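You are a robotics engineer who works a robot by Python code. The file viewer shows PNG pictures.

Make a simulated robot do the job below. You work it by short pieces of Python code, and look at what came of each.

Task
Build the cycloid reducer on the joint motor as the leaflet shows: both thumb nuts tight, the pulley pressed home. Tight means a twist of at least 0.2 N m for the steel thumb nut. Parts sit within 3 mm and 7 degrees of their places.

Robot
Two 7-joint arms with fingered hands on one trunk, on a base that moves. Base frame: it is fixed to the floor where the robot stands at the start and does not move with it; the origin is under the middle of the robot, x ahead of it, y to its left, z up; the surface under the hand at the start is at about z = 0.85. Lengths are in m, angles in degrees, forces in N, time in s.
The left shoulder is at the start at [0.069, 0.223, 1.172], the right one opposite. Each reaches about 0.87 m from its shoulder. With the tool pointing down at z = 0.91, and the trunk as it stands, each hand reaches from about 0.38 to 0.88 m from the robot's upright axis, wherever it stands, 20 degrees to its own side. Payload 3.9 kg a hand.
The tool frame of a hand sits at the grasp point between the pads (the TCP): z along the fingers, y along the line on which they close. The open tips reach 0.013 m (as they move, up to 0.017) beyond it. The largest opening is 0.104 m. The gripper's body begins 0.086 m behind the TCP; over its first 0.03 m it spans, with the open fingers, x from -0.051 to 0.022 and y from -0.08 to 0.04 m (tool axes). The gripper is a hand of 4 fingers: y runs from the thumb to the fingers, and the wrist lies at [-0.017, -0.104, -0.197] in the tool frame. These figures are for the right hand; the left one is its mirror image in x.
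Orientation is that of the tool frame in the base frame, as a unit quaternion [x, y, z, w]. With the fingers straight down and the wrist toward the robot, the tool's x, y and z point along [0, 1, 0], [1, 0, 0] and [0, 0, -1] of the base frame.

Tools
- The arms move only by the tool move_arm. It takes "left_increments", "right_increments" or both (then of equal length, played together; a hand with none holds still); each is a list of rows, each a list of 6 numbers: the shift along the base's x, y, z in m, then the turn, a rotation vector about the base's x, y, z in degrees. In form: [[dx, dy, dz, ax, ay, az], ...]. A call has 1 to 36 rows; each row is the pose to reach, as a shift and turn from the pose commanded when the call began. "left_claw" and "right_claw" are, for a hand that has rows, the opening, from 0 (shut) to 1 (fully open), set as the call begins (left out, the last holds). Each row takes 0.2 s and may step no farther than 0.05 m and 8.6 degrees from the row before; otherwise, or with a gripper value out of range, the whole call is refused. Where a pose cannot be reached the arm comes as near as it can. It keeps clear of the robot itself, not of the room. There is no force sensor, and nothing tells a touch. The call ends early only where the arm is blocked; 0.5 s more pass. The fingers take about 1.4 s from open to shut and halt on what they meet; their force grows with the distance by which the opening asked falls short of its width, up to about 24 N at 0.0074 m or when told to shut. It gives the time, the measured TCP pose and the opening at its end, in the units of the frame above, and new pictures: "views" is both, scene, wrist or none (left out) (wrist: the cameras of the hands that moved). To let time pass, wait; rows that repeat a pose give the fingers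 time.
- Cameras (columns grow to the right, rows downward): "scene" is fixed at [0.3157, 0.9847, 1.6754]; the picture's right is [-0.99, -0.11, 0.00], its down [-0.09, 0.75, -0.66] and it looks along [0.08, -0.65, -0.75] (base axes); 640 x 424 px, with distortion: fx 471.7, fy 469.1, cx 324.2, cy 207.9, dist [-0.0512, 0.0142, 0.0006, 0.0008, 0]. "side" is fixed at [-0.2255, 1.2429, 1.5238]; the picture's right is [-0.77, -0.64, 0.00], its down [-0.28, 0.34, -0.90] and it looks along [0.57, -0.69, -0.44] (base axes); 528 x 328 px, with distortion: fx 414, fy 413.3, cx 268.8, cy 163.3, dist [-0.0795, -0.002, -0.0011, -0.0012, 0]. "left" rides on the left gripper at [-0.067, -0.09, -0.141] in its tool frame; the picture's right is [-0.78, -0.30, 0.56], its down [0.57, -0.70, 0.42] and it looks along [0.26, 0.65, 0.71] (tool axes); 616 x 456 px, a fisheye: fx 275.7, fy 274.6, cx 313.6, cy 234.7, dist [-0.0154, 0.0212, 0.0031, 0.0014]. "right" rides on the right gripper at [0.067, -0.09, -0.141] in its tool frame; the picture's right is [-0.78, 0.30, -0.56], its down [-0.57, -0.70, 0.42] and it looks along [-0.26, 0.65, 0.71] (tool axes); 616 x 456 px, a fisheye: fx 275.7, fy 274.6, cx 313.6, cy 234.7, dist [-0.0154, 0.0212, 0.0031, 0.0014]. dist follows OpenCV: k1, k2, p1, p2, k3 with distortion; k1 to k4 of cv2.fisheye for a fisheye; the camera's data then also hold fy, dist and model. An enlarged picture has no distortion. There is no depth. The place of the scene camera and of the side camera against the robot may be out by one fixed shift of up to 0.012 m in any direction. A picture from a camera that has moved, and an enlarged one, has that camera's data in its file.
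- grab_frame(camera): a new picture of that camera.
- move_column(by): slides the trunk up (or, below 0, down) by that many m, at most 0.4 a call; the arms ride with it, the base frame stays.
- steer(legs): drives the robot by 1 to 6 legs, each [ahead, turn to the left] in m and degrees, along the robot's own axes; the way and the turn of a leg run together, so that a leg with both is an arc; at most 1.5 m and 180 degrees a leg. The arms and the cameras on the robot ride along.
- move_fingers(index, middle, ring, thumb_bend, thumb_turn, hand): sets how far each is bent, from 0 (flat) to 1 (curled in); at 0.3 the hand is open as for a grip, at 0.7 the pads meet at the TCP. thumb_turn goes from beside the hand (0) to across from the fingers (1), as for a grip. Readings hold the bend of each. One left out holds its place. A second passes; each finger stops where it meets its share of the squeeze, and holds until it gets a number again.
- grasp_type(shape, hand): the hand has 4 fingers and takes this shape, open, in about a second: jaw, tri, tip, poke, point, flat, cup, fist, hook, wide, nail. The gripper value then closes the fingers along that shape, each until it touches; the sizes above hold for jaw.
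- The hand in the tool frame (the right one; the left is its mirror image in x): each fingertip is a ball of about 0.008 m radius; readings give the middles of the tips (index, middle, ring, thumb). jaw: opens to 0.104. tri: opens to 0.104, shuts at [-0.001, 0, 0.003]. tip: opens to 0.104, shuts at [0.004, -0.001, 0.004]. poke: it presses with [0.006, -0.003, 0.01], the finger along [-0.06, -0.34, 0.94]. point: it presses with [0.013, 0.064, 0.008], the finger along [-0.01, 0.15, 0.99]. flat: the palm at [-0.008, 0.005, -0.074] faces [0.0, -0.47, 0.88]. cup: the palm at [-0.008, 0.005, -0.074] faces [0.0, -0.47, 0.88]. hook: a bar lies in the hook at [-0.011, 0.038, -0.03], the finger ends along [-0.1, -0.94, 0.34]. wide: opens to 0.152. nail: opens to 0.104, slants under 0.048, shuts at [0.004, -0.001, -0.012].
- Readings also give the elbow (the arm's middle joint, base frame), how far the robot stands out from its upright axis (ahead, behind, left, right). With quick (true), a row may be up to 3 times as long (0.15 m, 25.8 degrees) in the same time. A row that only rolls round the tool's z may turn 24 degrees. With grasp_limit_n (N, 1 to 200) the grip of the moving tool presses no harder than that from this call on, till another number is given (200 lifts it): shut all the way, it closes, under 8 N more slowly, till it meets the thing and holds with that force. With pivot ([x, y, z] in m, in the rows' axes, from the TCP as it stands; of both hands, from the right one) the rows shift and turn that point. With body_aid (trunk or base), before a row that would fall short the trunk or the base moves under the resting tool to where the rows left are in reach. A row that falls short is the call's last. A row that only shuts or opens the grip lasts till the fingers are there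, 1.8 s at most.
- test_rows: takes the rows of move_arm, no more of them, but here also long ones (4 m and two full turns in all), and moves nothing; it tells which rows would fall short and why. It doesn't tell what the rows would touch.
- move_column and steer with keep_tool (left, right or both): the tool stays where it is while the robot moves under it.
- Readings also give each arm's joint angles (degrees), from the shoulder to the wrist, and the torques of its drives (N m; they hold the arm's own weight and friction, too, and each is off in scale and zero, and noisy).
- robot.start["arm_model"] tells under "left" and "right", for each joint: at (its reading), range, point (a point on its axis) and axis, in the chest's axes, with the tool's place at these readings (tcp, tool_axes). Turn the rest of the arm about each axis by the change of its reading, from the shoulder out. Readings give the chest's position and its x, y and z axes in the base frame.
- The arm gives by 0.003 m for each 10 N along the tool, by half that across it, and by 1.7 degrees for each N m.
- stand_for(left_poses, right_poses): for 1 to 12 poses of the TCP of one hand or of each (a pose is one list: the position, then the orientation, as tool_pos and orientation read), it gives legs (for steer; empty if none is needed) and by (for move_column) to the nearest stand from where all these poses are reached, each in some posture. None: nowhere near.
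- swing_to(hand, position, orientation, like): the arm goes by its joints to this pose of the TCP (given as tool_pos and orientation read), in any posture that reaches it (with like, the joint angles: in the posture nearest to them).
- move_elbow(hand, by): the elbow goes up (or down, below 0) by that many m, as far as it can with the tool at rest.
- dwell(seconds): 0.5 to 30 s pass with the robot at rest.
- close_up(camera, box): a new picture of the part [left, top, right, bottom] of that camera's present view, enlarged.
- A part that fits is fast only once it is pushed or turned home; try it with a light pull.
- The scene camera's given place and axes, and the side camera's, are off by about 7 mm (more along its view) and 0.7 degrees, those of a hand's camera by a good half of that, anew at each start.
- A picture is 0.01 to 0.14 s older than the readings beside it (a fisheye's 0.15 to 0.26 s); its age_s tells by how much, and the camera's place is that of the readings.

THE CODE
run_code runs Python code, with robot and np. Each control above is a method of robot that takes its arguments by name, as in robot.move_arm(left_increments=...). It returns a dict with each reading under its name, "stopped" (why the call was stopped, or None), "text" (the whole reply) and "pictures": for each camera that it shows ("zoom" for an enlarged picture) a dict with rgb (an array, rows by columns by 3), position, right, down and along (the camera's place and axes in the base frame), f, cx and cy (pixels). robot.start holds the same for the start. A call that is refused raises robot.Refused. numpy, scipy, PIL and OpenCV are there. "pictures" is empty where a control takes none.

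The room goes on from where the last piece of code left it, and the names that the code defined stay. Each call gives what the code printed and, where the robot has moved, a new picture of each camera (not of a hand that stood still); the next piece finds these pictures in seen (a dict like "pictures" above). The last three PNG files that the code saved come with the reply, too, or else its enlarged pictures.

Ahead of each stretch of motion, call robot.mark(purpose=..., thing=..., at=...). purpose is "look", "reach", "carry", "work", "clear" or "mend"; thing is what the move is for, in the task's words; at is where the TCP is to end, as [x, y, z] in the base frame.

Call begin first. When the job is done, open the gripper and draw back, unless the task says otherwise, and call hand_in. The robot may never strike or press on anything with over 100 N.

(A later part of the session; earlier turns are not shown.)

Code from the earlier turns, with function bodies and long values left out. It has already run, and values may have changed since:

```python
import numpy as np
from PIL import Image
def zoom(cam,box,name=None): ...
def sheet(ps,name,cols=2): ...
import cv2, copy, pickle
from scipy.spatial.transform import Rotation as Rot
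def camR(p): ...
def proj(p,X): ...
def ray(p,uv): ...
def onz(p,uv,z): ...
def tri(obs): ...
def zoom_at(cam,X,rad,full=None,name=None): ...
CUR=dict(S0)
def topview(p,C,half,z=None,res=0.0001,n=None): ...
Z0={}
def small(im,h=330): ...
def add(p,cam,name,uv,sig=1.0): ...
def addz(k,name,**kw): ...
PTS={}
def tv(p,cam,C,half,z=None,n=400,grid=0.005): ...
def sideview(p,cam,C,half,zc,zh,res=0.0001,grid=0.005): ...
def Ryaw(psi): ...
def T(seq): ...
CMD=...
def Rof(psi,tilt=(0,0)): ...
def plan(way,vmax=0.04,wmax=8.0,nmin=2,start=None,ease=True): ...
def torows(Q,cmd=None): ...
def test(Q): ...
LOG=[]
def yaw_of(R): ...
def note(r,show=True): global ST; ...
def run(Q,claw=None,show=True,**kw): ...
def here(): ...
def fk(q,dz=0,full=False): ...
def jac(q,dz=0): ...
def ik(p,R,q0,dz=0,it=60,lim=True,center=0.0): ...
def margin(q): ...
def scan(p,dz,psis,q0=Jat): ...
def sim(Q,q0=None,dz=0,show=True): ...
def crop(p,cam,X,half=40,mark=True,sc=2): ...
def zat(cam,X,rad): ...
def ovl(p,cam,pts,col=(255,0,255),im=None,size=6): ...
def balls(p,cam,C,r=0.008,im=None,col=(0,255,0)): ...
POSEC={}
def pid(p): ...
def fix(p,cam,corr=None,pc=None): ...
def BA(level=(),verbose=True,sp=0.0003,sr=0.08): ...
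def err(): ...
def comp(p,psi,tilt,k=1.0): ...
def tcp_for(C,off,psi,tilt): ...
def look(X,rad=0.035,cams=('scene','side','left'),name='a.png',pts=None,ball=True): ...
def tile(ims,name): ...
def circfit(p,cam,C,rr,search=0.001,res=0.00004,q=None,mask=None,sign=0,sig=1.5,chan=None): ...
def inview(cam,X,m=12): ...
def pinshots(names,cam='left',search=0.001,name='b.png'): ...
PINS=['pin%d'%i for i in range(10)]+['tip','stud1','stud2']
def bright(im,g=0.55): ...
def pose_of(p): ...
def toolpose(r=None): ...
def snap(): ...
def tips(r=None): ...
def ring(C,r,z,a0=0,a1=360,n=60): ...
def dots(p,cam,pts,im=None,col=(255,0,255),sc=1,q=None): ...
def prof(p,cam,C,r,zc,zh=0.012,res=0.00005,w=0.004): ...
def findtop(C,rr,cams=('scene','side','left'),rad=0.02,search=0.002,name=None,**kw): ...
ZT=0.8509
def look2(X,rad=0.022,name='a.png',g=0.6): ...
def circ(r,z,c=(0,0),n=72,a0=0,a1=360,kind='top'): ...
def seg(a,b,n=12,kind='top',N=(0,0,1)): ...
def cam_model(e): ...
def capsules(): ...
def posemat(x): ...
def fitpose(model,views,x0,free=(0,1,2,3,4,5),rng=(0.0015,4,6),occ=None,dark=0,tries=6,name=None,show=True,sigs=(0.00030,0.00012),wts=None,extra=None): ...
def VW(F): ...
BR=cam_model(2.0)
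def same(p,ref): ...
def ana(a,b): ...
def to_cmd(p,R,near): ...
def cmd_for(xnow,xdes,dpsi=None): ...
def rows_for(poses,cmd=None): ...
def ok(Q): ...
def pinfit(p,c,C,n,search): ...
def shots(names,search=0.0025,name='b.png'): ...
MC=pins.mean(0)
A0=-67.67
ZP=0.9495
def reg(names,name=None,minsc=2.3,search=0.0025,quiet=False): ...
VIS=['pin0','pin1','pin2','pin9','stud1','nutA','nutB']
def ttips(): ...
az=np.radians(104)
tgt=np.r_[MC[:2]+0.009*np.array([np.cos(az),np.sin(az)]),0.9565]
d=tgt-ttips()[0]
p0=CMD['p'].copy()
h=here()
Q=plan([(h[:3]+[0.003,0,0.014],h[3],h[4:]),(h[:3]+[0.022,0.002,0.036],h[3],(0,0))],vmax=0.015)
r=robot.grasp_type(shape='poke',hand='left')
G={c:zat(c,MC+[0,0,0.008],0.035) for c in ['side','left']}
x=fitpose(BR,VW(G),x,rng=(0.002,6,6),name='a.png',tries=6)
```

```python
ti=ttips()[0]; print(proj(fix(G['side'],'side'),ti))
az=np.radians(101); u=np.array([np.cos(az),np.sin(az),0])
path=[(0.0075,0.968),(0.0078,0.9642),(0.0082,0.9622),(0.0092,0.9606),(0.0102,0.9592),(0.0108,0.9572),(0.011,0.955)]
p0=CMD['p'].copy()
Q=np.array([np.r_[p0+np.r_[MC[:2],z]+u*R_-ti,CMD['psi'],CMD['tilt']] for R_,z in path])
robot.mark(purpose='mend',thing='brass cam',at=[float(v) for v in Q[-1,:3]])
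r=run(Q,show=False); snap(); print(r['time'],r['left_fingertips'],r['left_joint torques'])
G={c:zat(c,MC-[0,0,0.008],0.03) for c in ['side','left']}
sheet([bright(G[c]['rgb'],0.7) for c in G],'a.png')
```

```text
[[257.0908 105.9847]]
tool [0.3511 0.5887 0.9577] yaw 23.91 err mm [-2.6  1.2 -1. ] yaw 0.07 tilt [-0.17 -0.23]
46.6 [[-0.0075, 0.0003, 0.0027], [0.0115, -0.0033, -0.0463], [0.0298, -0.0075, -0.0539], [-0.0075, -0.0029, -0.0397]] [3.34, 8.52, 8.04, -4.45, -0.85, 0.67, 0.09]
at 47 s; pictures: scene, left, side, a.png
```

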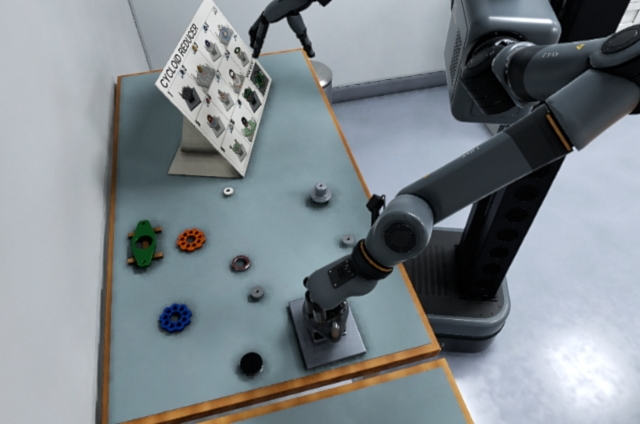

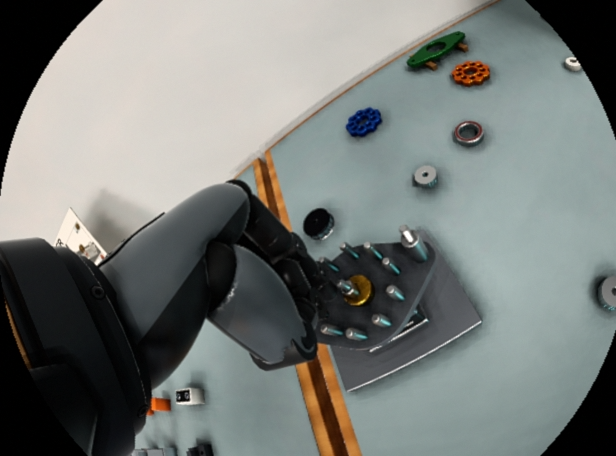

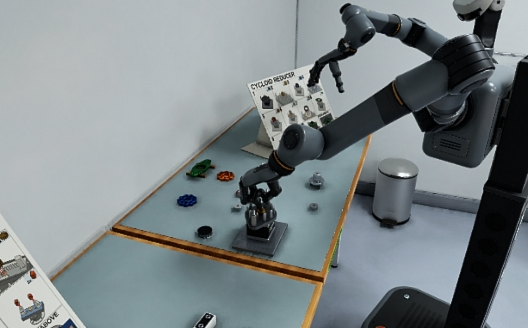

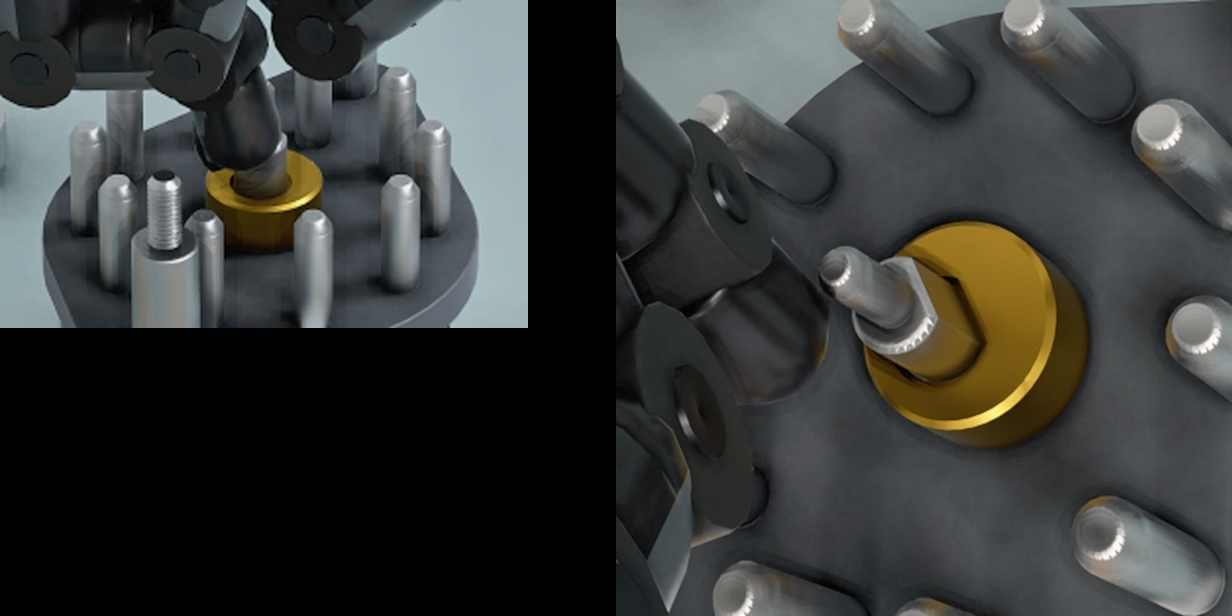

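```python
reg(VIS+['pin8','pin3'],search=0.003)
x=fitpose(BR,VW(G),[MC[0],MC[1],0.937,0,0,A0],rng=(0.002,3,4),name=None); print((x[:3]-np.r_[MC[:2],0.9372])*1000); XBR=x
Gm=zat('side',MC,0.05); im=ovl(Gm,'side',[PTS[n] for n in PINS])
# plate height from the pins' feet
def discprof(e=2.0,Rp=32.1,rp=3.5,N=10,cl=0.0,n=360):
    t=np.linspace(0,2*np.pi,n,endpoint=False)
    c=np.c_[Rp*np.cos(t)-e*np.cos(N*t),Rp*np.sin(t)-e*np.sin(N*t)]
    d=np.c_[-Rp*np.sin(t)+e*N*np.sin(N*t),Rp*np.cos(t)-e*N*np.cos(N*t)]; d/=np.linalg.norm(d,axis=1,keepdims=True); nn=np.c_[d[:,1],-d[:,0]]
    return c-(rp+cl)*nn,d,nn   # a valley lies on +x
ZB=zat('left',[0.649,0.581,0.861],0.04); ZBs=zat('scene',[0.649,0.581,0.861],0.04)
def drawtop(im,C,half,pts,col=(255,0,255)):
    n=im.shape[0]
    for X in pts: cv2.circle(im,(int(round(((C[1]+half-X[1])/(2*half)*n-.5)*16)),int(round(((C[0]+half-X[0])/(2*half)*n-.5)*16))),12,col,-1,cv2.LINE_AA,4)
    return im
def disc_model(holes_at,cl=0.45,ch=0.5,Rh=19.0,rh=4.75,rb=11.25,H=9.8):
    P,T,N=discprof(cl=cl+ch,n=270); P2,T2,N2=discprof(cl=cl,n=270); z=np.zeros((len(P),1))
    m=[dict(P=np.c_[P,z]/1000,T=np.c_[T,z],N=np.c_[N,z],kind='top'),dict(P=np.c_[P2,z-H+ch]/1000,T=np.c_[T2,z],N=np.c_[N2,z],kind='near'),circ(rb+ch,0,n=60)]
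    for k in range(9):
        a=np.radians(holes_at+40*k); m.append(circ(rh+0.3,0,(Rh*np.cos(a),Rh*np.sin(a)),n=20))
    return m
BL=disc_model(20); OR=disc_model(0)
vw=[(ZBs,fix(ZBs,'scene')),(Z0['blue','side'],fix(Z0['blue','side'],'side')),(Z0['blue','left'],fix(Z0['blue','left'],'left'))]
xb=fitpose(BL,vw,[0.648,0.5825,0.8607,0,0,30],free=(0,1,2,5),rng=(0.003,0,20),name='a.png')
vw=[(Z0['orange',c],fix(Z0['orange',c],c)) for c in ['scene','side','left']]
xo=fitpose(OR,vw,[0.6707,0.3957,0.8607,0,0,7],free=(0,1,2,5),rng=(0.002,0,20),name='b.png')
Image.fromarray(im).save('c.png')
```

```text
pin0 [-3.04 -0.85] s 4.7 | pin1 [-2.9  -0.89] s 4.4 | pin2 [-2.74 -1.02] s 2.6 | pin9 [-3.17 -0.95] s 3.7 | stud1 [-3.4  -0.72] s 3.3 | nutB [-3.18 -0.43] s 4.1 | pin8 [-3.22 -1.15] s 2.7 | pin3 [-2.71 -1.05] s 2.9 | 
reg [-0.02  0.08 -0.  ] [2.47 0.4  1.35] res [0.3 0.4 0.6 0.2 1.1 0.4 0.3 0.7]
fit [0.3597 0.5721 0.9372] tilt [0.1 0.3] yaw -69.1 score 6.6 [225, 214]
[-0.0216 -0.0991 -0.009 ]
fit [0.6476 0.5818 0.8604] tilt [0. 0.] yaw 28.2 score 8.0 [633, 639, 631]
fit [0.6708 0.3957 0.8601] tilt [0. 0.] yaw 6.5 score 8.2 [635, 639, 631]
at 47 s; pictures: a.png, b.png, c.png
```

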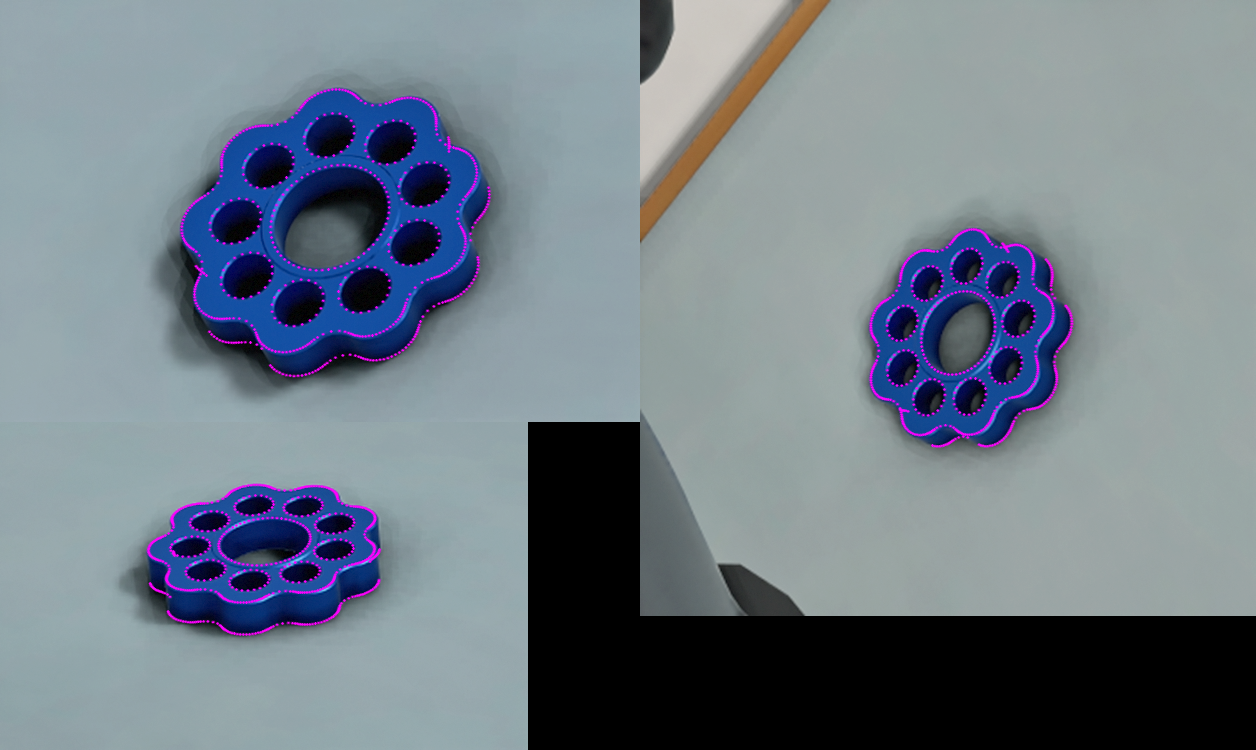

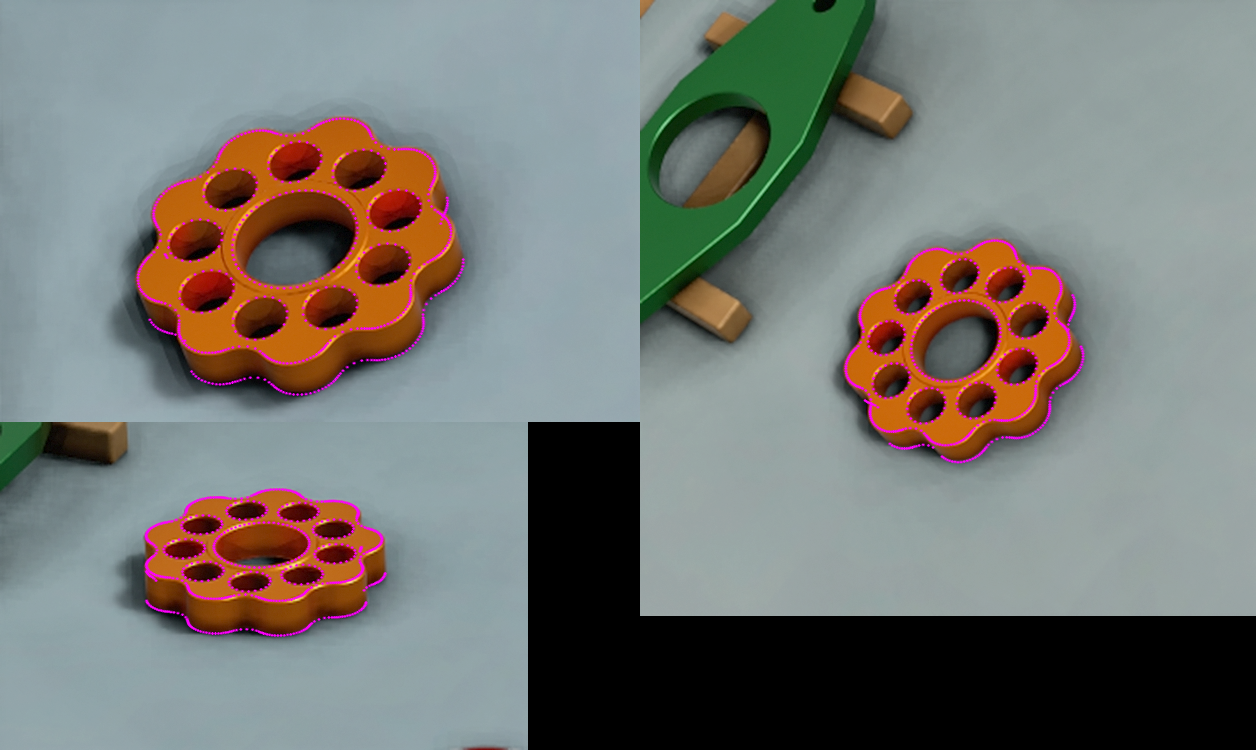

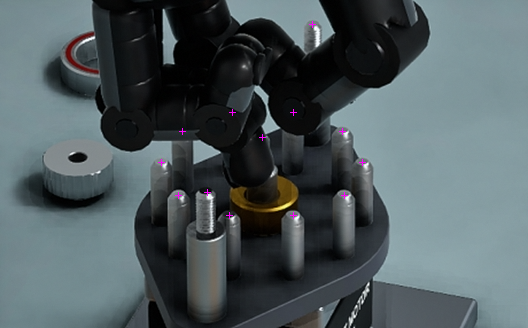

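```python
psi=47.1; tilt=(-0.8,0)
pg=tcp_for([xb[0],xb[1],ZT+0.0075],[0.0006,-0.0005,0.0036],psi,tilt); print(pg)
robot.mark(purpose='reach',thing='blue disc',at=[float(v) for v in pg])
p0=CMD['p'].copy()
Q=plan([(p0+[0.003,0,0.028],CMD['psi']),([0.43,0.585,0.99],30),([0.61,0.582,0.93],44,tilt),(pg+[0,0,0.032],psi,tilt)])
if ok(Q):
    r=run(Q,show=False)
    r=robot.grasp_type(shape='tri',hand='left'); note(r,False); snap(); print(r['left_fingertips'],r['left_joint angles'])
    G={c:zat(c,xb[:3],0.04) for c in ['left']}
    xl=fitpose(BL,VW(G),xb,free=(0,1,5),rng=(0.003,0,3),occ=capsules(),name='a.png'); print((xl-xb)[:2]*1000)
```

```text
[0.6484 0.5817 0.862 ]
11 rows: every row is in reach
tool [0.6467 0.5836 0.8935] yaw 46.92 err mm [-1.7  1.8 -0.5] yaw -0.18 tilt [-0.15 -0.08]
[[-0.0122, 0.0541, 0.005], [0.0103, 0.0543, 0.0047], [0.0298, -0.0075, -0.0539], [0.0, -0.0581, 0.0021]] [53.5, 79.3, -71.1, 75.7, 56.6, -52.2, 73.4]
fit [0.646  0.5819 0.8604] tilt [0. 0.] yaw 28.3 score 5.7 [619]
[-1.6178  0.0646]
at 50 s; pictures: scene, left, side, a.png
```

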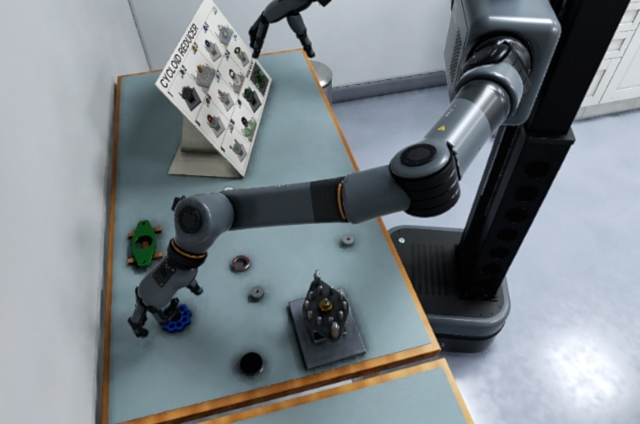

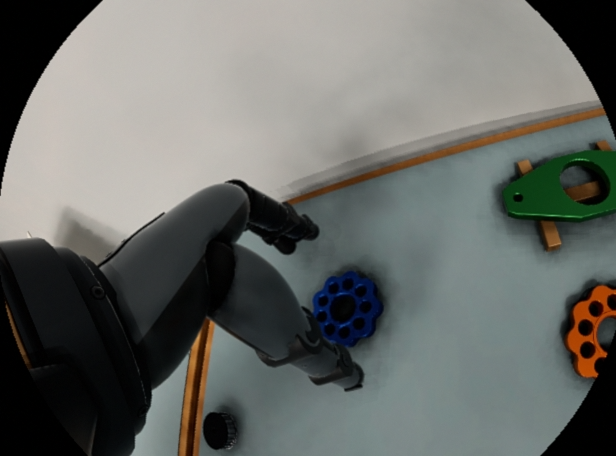

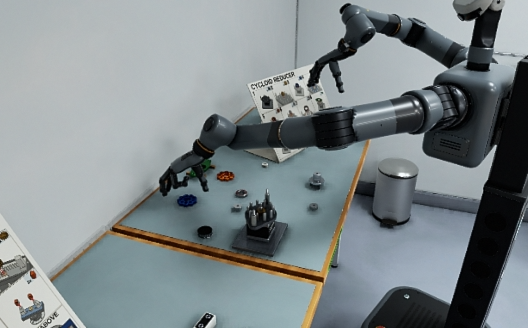

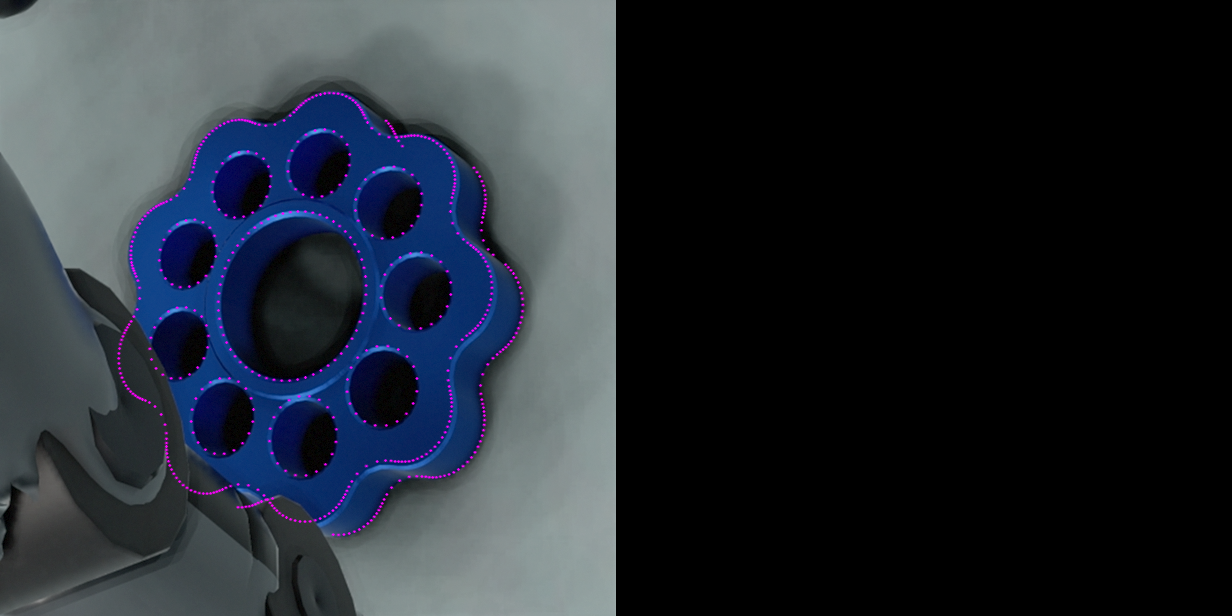

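```python
BIAS=np.array([-0.0002,0.0018,0.0005])
pg2=pg-BIAS+[0,0,-0.0010]
Q=plan([(pg2+[0,0,0.014],psi,tilt),(pg2,psi,tilt)],vmax=0.012)
r=run(Q,claw=0.62,show=False); snap(); print(r['left_fingertips'],r['left_joint torques'])
r=run([here()],claw=0.0,grasp_limit_n=16,show=False); snap(); print(r['time'],r['left_fingertips'],r['left_grip_width'])
G1=look2(xb[:3],0.045)
x1=fitpose(BL,VW(G1)[:2],xb,rng=(0.002,1,4),occ=capsules())
```

```text
tool [0.6478 0.5806 0.8632] yaw 47.07 err mm [-0.8  0.7  2.7] yaw -0.03 tilt [-0.04 -0.12]
[[-0.0107, 0.0399, 0.0038], [0.011, 0.041, 0.0039], [0.0298, -0.0075, -0.0539], [-0.0004, -0.0411, 0.0022]] [12.56, 9.63, 7.82, -2.25, -0.69, 0.1, -0.01]
tool [0.6477 0.58   0.8632] yaw 47.04 err mm [-0.8  0.1  2.7] yaw -0.06 tilt [ 0.02 -0.13]
54.4 [[-0.01, 0.0314, 0.0035], [0.0113, 0.0329, 0.0042], [0.0298, -0.0075, -0.0539], [0.0014, -0.0393, 0.0025]] 0.0541
fit [0.6459 0.5795 0.8604] tilt [-0.1 -0.1] yaw 27.3 score 6.6 [577, 591]
at 55 s; pictures: scene, left, side, a.png
```

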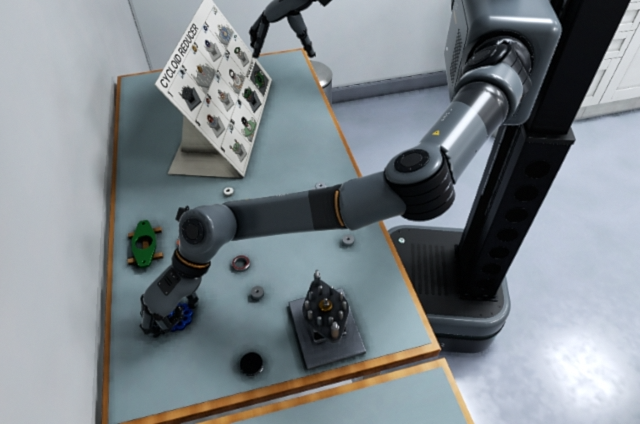

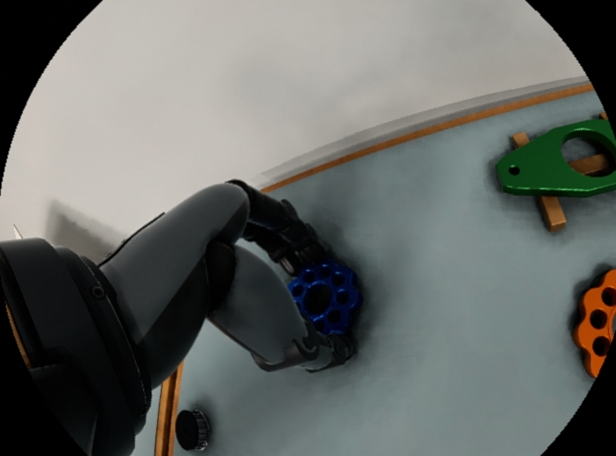

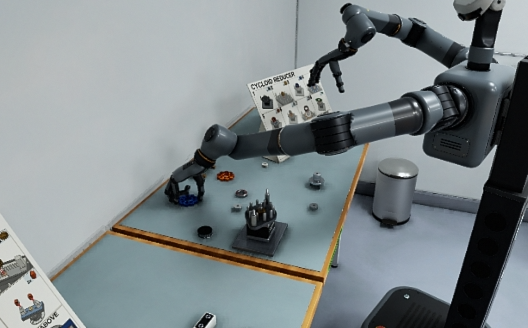

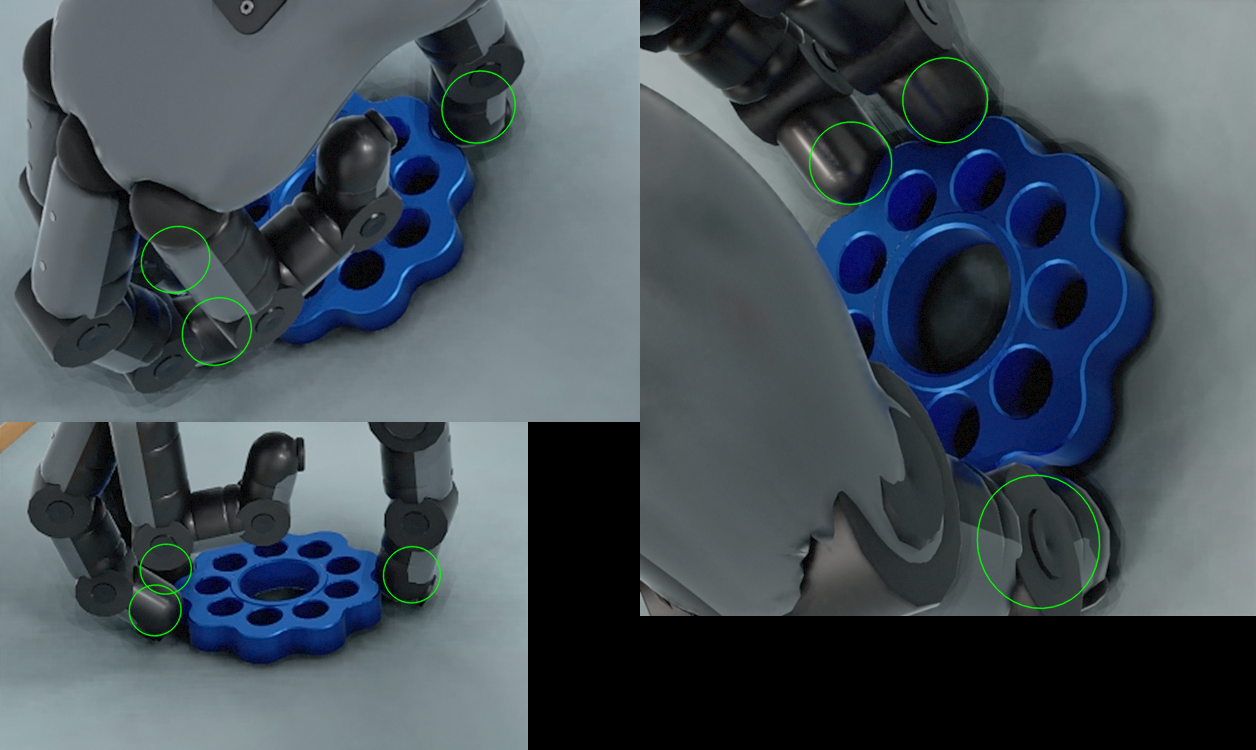

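```python
robot.mark(purpose='carry',thing='blue disc',at=[float(MC[0]),float(MC[1]),0.96])
h=here(); Q=np.array([h+[0,0,dz,0,0,0] for dz in (0.002,0.005,0.009)])
r=run(Q,show=False); snap(); print(r['time'],r['left_fingertips'],r['left_grip_width'])
G2=look2(xb[:3]+[0,0,0.004],0.045)
x2=fitpose(BL,VW(G2)[:2],x1+[0,0,0.004,0,0,0],rng=(0.004,6,4),occ=capsules())
```

```text
tool [0.6484 0.5808 0.8698] yaw 47.08 err mm [-0.2  0.9  0.3] yaw -0.02 tilt [-0.07 -0.1 ]
55.6 [[-0.0093, 0.0269, 0.0033], [0.0108, 0.0277, 0.0042], [0.0295, -0.0067, -0.0614], [0.0017, -0.0346, 0.0033]] 0.0443
fit [0.6461 0.5808 0.867 ] tilt [0.8 0.5] yaw 26.9 score 7.0 [528, 532]
at 56 s; pictures: scene, left, side, a.png
```

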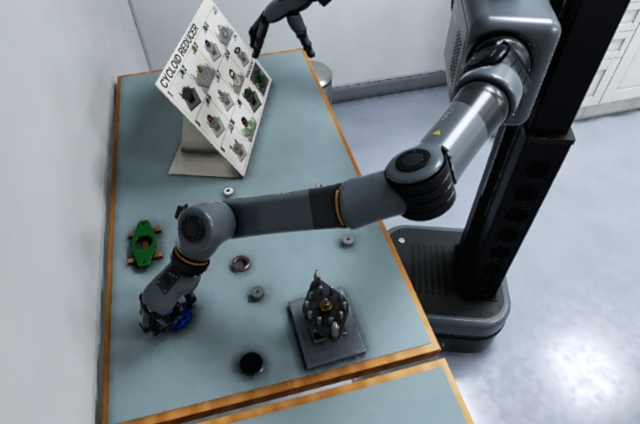

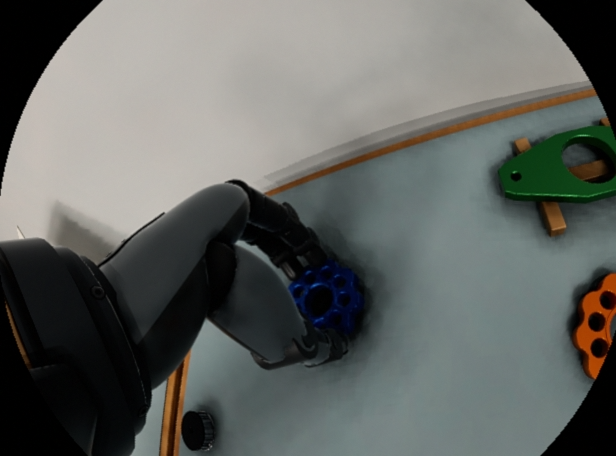

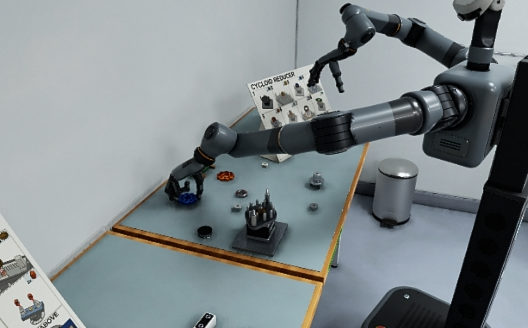

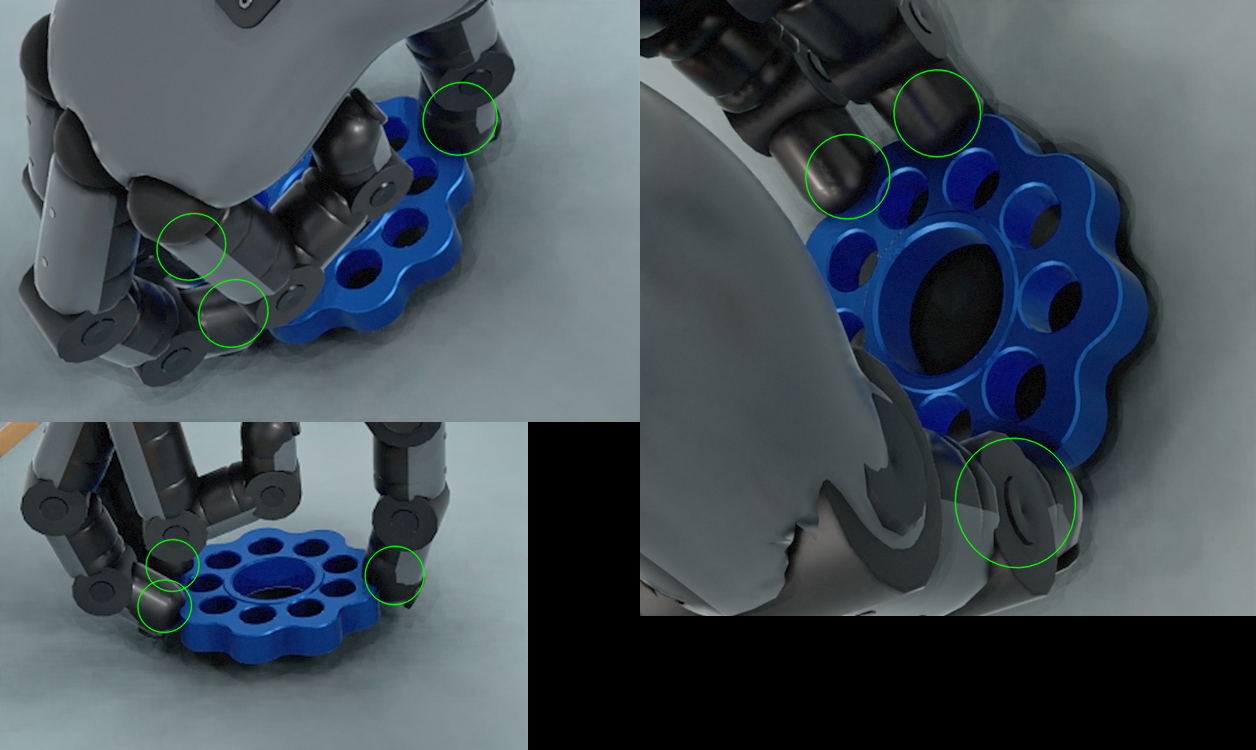

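```python
xl2=fitpose(BL,VW(G2)[2:],x2,rng=(0.002,2,2),occ=capsules(),tries=2)
r=robot.dwell(seconds=2); note(r,False); snap(); print(r['left_fingertips'])
G3=look2(xb[:3]+[0,0,0.004],0.045)
x3=fitpose(BL,VW(G3)[:2],x2,rng=(0.004,6,4),occ=capsules(),tries=3); xl3=fitpose(BL,VW(G3)[2:],xl2,rng=(0.003,4,2),occ=capsules(),tries=3)
```

```text
fit [0.6456 0.5804 0.8667] tilt [ 1.8 -0.4] yaw 26.7 score 5.7 [523]
tool [0.6487 0.5811 0.8702] yaw 47.06 err mm [0.2 1.2 0.7] yaw -0.04 tilt [-0.07 -0.11]
[[-0.0093, 0.0269, 0.0033], [0.0108, 0.0277, 0.0042], [0.0301, -0.0055, -0.0646], [0.0017, -0.0346, 0.0033]]
fit [0.6468 0.5809 0.8671] tilt [0.9 0.4] yaw 27.1 score 7.1 [527, 542]
fit [0.6461 0.5807 0.8667] tilt [ 2.  -0.5] yaw 27.0 score 5.9 [524]
at 58 s; pictures: scene, side, a.png
```

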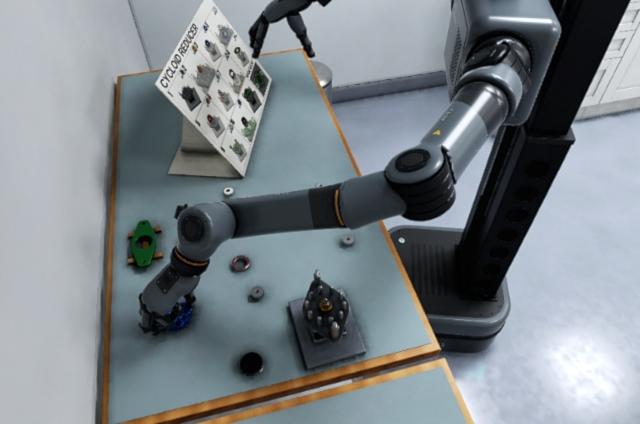

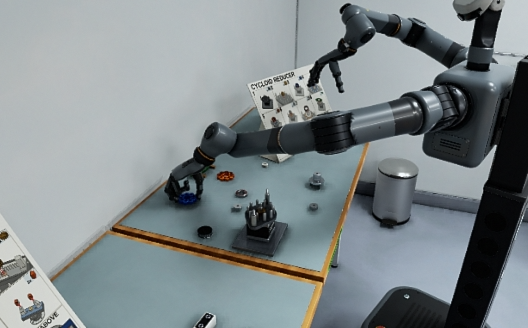

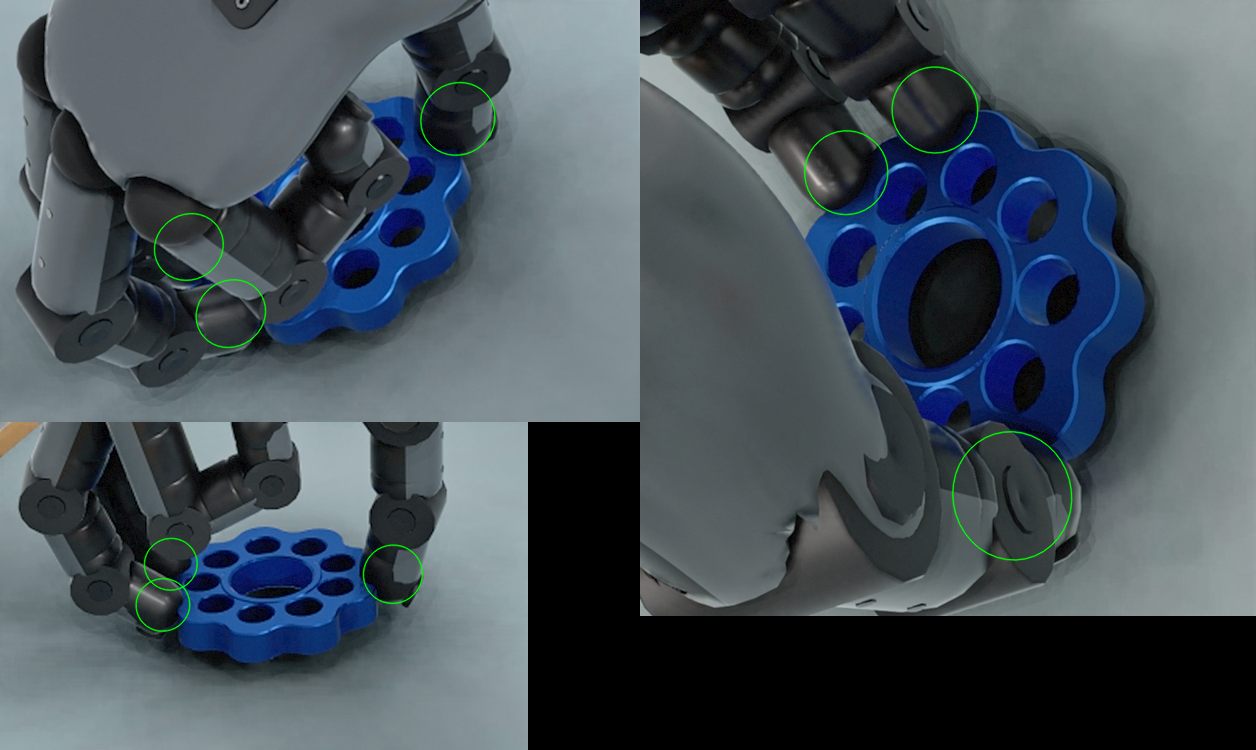

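```python
p=G['left']; q=fix(p,'left'); C=xl[:3]
im=topview(q,C,0.034,n=1000); im=bright(im,0.5).copy()
R=posemat(xl)
for m in BL:
    if m['kind']=='top': drawtop(im,C,0.034,m['P']@R.T+C)
Image.fromarray(im).save('a.png')
hs=[]
for k in range(9):
    a=np.radians(xl[5]+20+40*k); X,r_,sc,_=circfit(p,'left',C+0.019*np.array([np.cos(a),np.sin(a),0]),(0.0045,0.0056),0.0008,res=0.00008); hs.append(X); print(np.round((X-C)[:2]*1000,2),round(np.linalg.norm(X-C)*1000,2),round(r_*1000,2),round(sc,1))
X,r_,sc,_=circfit(p,'left',C,(0.011,0.0125),0.0008,res=0.00008); print((X-C)*1000,r_)
X,r_,sc,_=circfit(p,'left',C,(0.0128,0.0142),0.0008,res=0.00008); print((X-C)*1000,r_)
```

```text
[12.35 14.01] 18.67 4.89 3.5
[ 0.25 18.78] 18.79 4.91 3.6
[-12.11  14.65] 19.01 4.89 3.2
[-18.99   3.49] 19.31 4.92 3.6
[-17.09  -9.39] 19.5 4.9 3.3
[ -7.36 -18.06] 19.5 4.89 3.7
[  5.67 -18.36] 19.22 4.87 3.5
[ 15.89 -10.25] 18.91 4.87 3.5
[18.54  2.54] 18.71 4.87 3.4
[-0.2816 -0.1454  0.    ] 0.011312449567723344
[-0.252  0.232  0.   ] 0.013544000000000002
at 58 s; pictures: a.png
```

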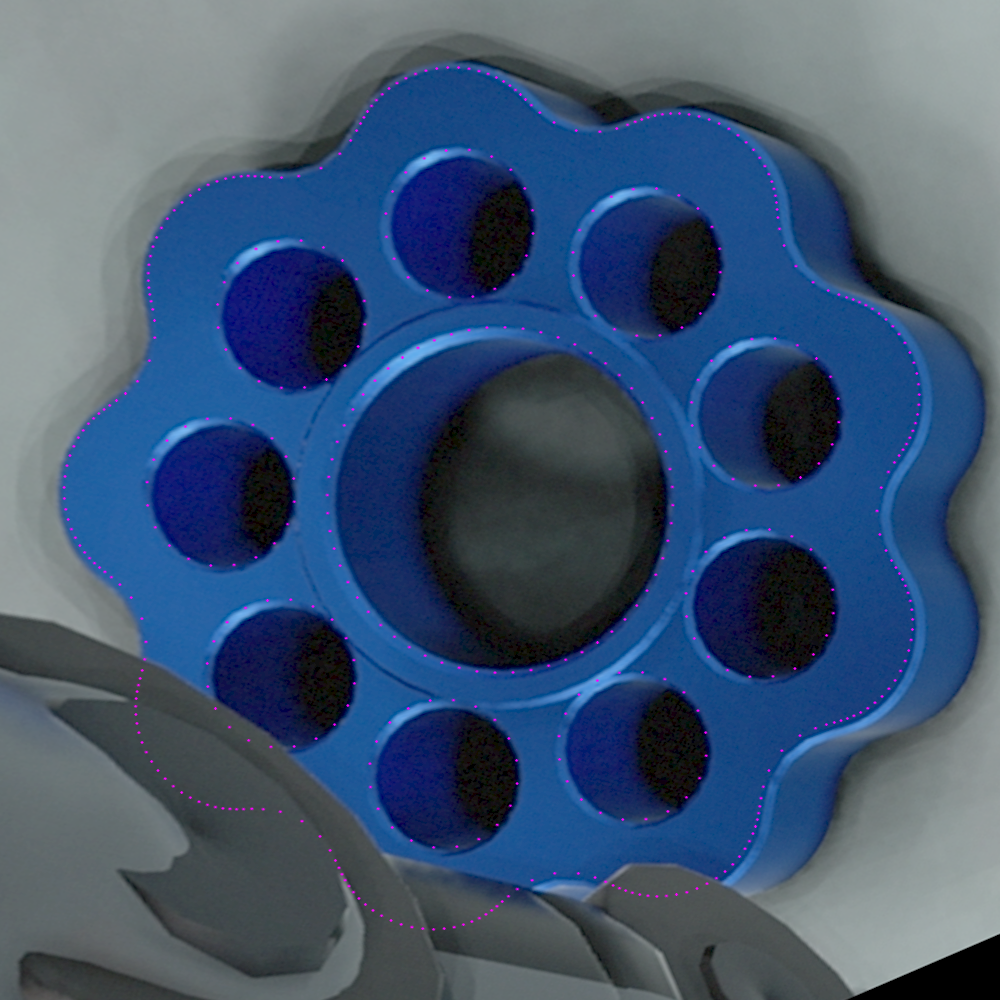

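```python
def disc_model(holes_at,cl=0.3,ch=0.35,Rh=19.07,H=9.4):
    P,T,N=discprof(cl=cl+ch,n=270); P2,T2,N2=discprof(cl=cl,n=270); z=np.zeros((len(P),1))
    m=[dict(P=np.c_[P,z]/1000,T=np.c_[T,z],N=np.c_[N,z],kind='top'),dict(P=np.c_[P2,z-H+ch]/1000,T=np.c_[T2,z],N=np.c_[N2,z],kind='near'),circ(11.45,0.2,n=50)]
    for k in range(9):
        a=np.radians(holes_at+40*k); m.append(circ(4.9,-0.1,(Rh*np.cos(a),Rh*np.sin(a)),n=24))
    return m
BL=disc_model(20); OR=disc_model(0)
x3=fitpose(BL,VW(G3)[:2],x3,rng=(0.001,1,1),occ=capsules(),tries=2); xl3=fitpose(BL,VW(G3)[2:],x3,rng=(0.001,1,1),occ=capsules(),tries=2)
E=0.002*np.array([np.cos(np.radians(A0)),np.sin(np.radians(A0))])
xd=np.r_[MC[:2]+E,ZP+0.0094+0.004,0,0,A0+80]
g=cmd_for(x3,xd); print(g)
p0=CMD['p'].copy()
Q=plan([(p0+[-0.01,0,0.04],46),([0.52,0.59,0.975],41),([0.40,0.578,0.99],34,g[2]),(g[0]+[0,0,0.014],g[1],g[2]),g],vmax=0.034)
if ok(Q):
    r=run(Q,show=False); snap(); print(r['time'],r['left_fingertips'],r['left_joint angles'])
    reg(['pin0','pin1','pin2','pin9','stud1','nutA','nutB'],name='b.png',search=0.003)
    G={c:zat(c,xd[:3]-[0,0,0.008],0.042) for c in ['side','left']}
    x=fitpose(BL,VW(G),xd,rng=(0.002,2,2),occ=capsules(),name='a.png',tries=3); print((x[:3]-xd[:3])*1000,x[5]-xd[5])
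```

```text
fit [0.6469 0.5809 0.867 ] tilt [1.  0.7] yaw 27.1 score 7.4 [554, 563]
fit [0.6457 0.5806 0.8668] tilt [ 0.9 -0.2] yaw 27.3 score 6.4 [548]
(array([0.3618, 0.5691, 0.9655]), 32.37973877073448, array([-0.5675, -1.2369]))
13 rows: every row is in reach
tool [0.3612 0.5694 0.9641] yaw 32.38 err mm [-0.6  0.3 -1.3] yaw -0.01 tilt [-0.07 -0.22]
60.8 [[-0.009, 0.0281, 0.004], [0.0108, 0.0277, 0.0042], [0.0302, -0.0038, -0.0652], [0.0003, -0.0361, 0.0036]] [47.0, 143.1, -88.9, 133.2, 57.7, -19.3, 70.2]
pin0 [-0.35 -0.91] s 2.9 | pin1 [ 0.07 -1.17] s 2.1 | pin2 [ 0.37 -1.23] s 1.6 | pin9 [-0.26 -1.13] s 3.0 | stud1 [-0.52 -1.04] s 3.6 | nutA [-0.07 -0.9 ] s 4.7 | nutB [ 0.26 -0.76] s 3.8 | 
reg [-0.    0.15 -0.01] [0.38 0.98 0.05] res [1.1 1.4 1.1 0.1 0.8]
fit [0.3586 0.5695 0.963 ] tilt [-1.  -0.3] yaw 13.4 score 7.5 [605, 580]
[-1.8403 -0.8828  0.1221] 1.0533156314900527
at 61 s; pictures: scene, left, side, b.png, a.png
```

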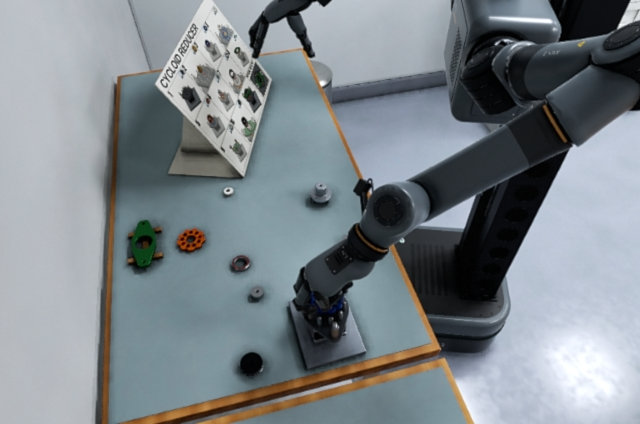

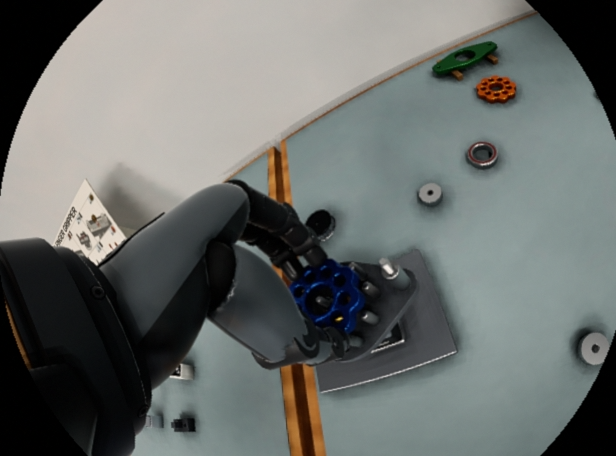

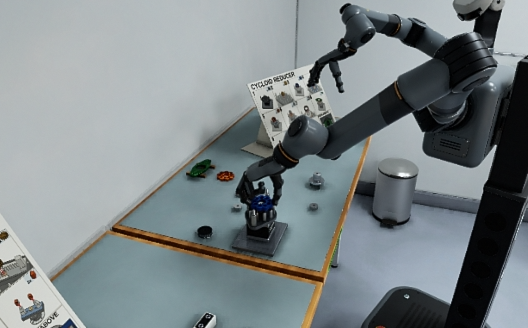

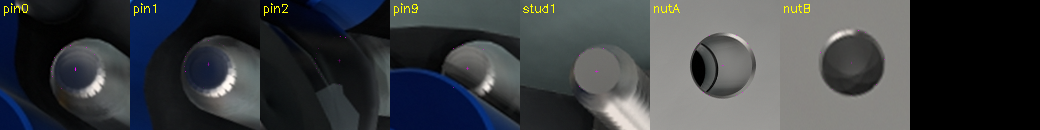

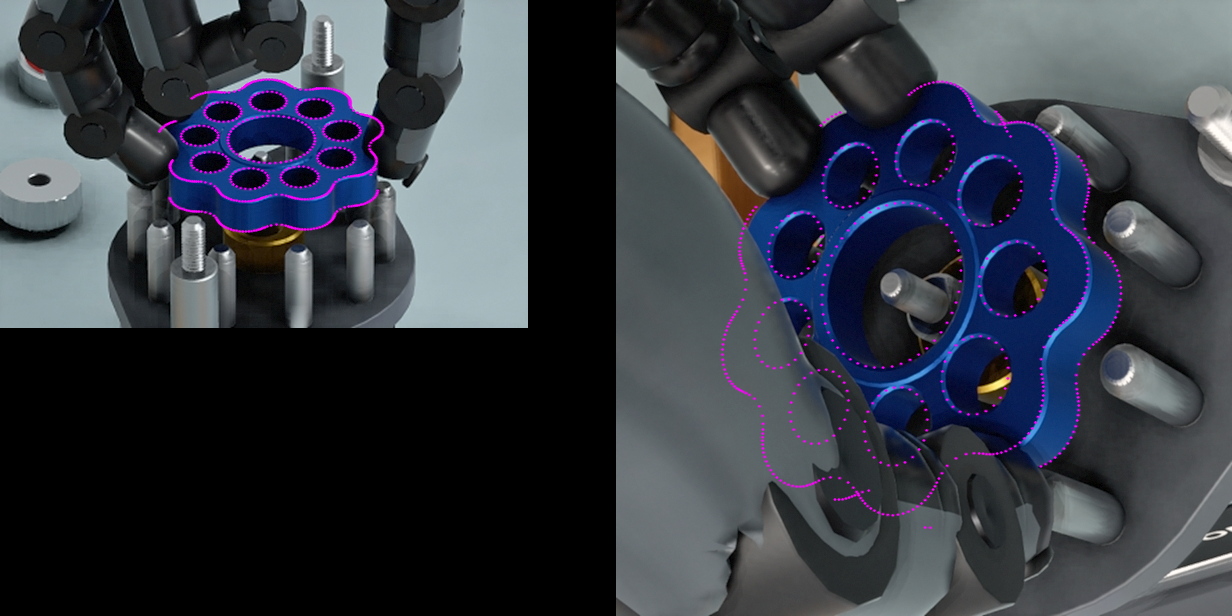

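```python
xd=np.r_[MC[:2]+E,ZP+0.0094-0.0015,0,0,A0+80]
g=cmd_for(x,xd); print(g)
Q=np.array([np.r_[g[0]+[0,0,dz],g[1],g[2]] for dz in (0.004,0.0022,0.0008,0)])
r=run(Q,show=False); snap(); print(r['time'],r['left_fingertips'],r['left_joint torques'],LOG[-2]['left_joint torques'])
reg(['pin0','pin1','pin9','stud1','nutA','nutB','tip'],search=0.003,minsc=2.0)
G={c:zat(c,xd[:3]-[0,0,0.006],0.04) for c in ['side','left']}
x=fitpose(BL,VW(G),xd,rng=(0.002,2,2),occ=capsules(),name='a.png',tries=3); print((x[:3]-xd[:3])*1000,x[5]-xd[5])
```

```text
(array([0.3636, 0.5699, 0.9598]), 31.318685866825987, array([-0.8292, -0.2449]))
tool [0.3639 0.5716 0.9605] yaw 31.27 err mm [0.3 1.7 0.7] yaw -0.05 tilt [-0.31 -0.21]
61.7 [[-0.009, 0.0281, 0.004], [0.0108, 0.0277, 0.0042], [0.0302, -0.0038, -0.0652], [0.0003, -0.0361, 0.0036]] [2.78, 7.58, 7.41, -4.36, -0.6, 0.29, 0.11] [2.32, 8.84, 8.42, -4.63, -0.72, 0.3, -0.04]
pin0 [ 0.03 -0.1 ] s 2.9 | pin1 [-2.5  -3.12] s 2.8 | pin9 [ 0.4  -1.57] s 2.9 | stud1 [-0.27 -0.16] s 3.8 | nutA [0.32 0.57] s 3.7 | nutB [0.2  0.03] s 4.1 | tip [ 0.06 -0.33] s 4.3 | 
reg [-0.03  0.13  0.03] [-0.19 -0.14  0.6 ] res [ 0.6 39.2 13.4  1.5  0.1  0.3  0.1]
fit [0.3609 0.571  0.959 ] tilt [-0.   0.2] yaw 12.1 score 7.7 [574, 560]
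[0.4687 0.6033 1.5771] -0.21959025655560716
at 62 s; pictures: scene, left, side, a.png
```

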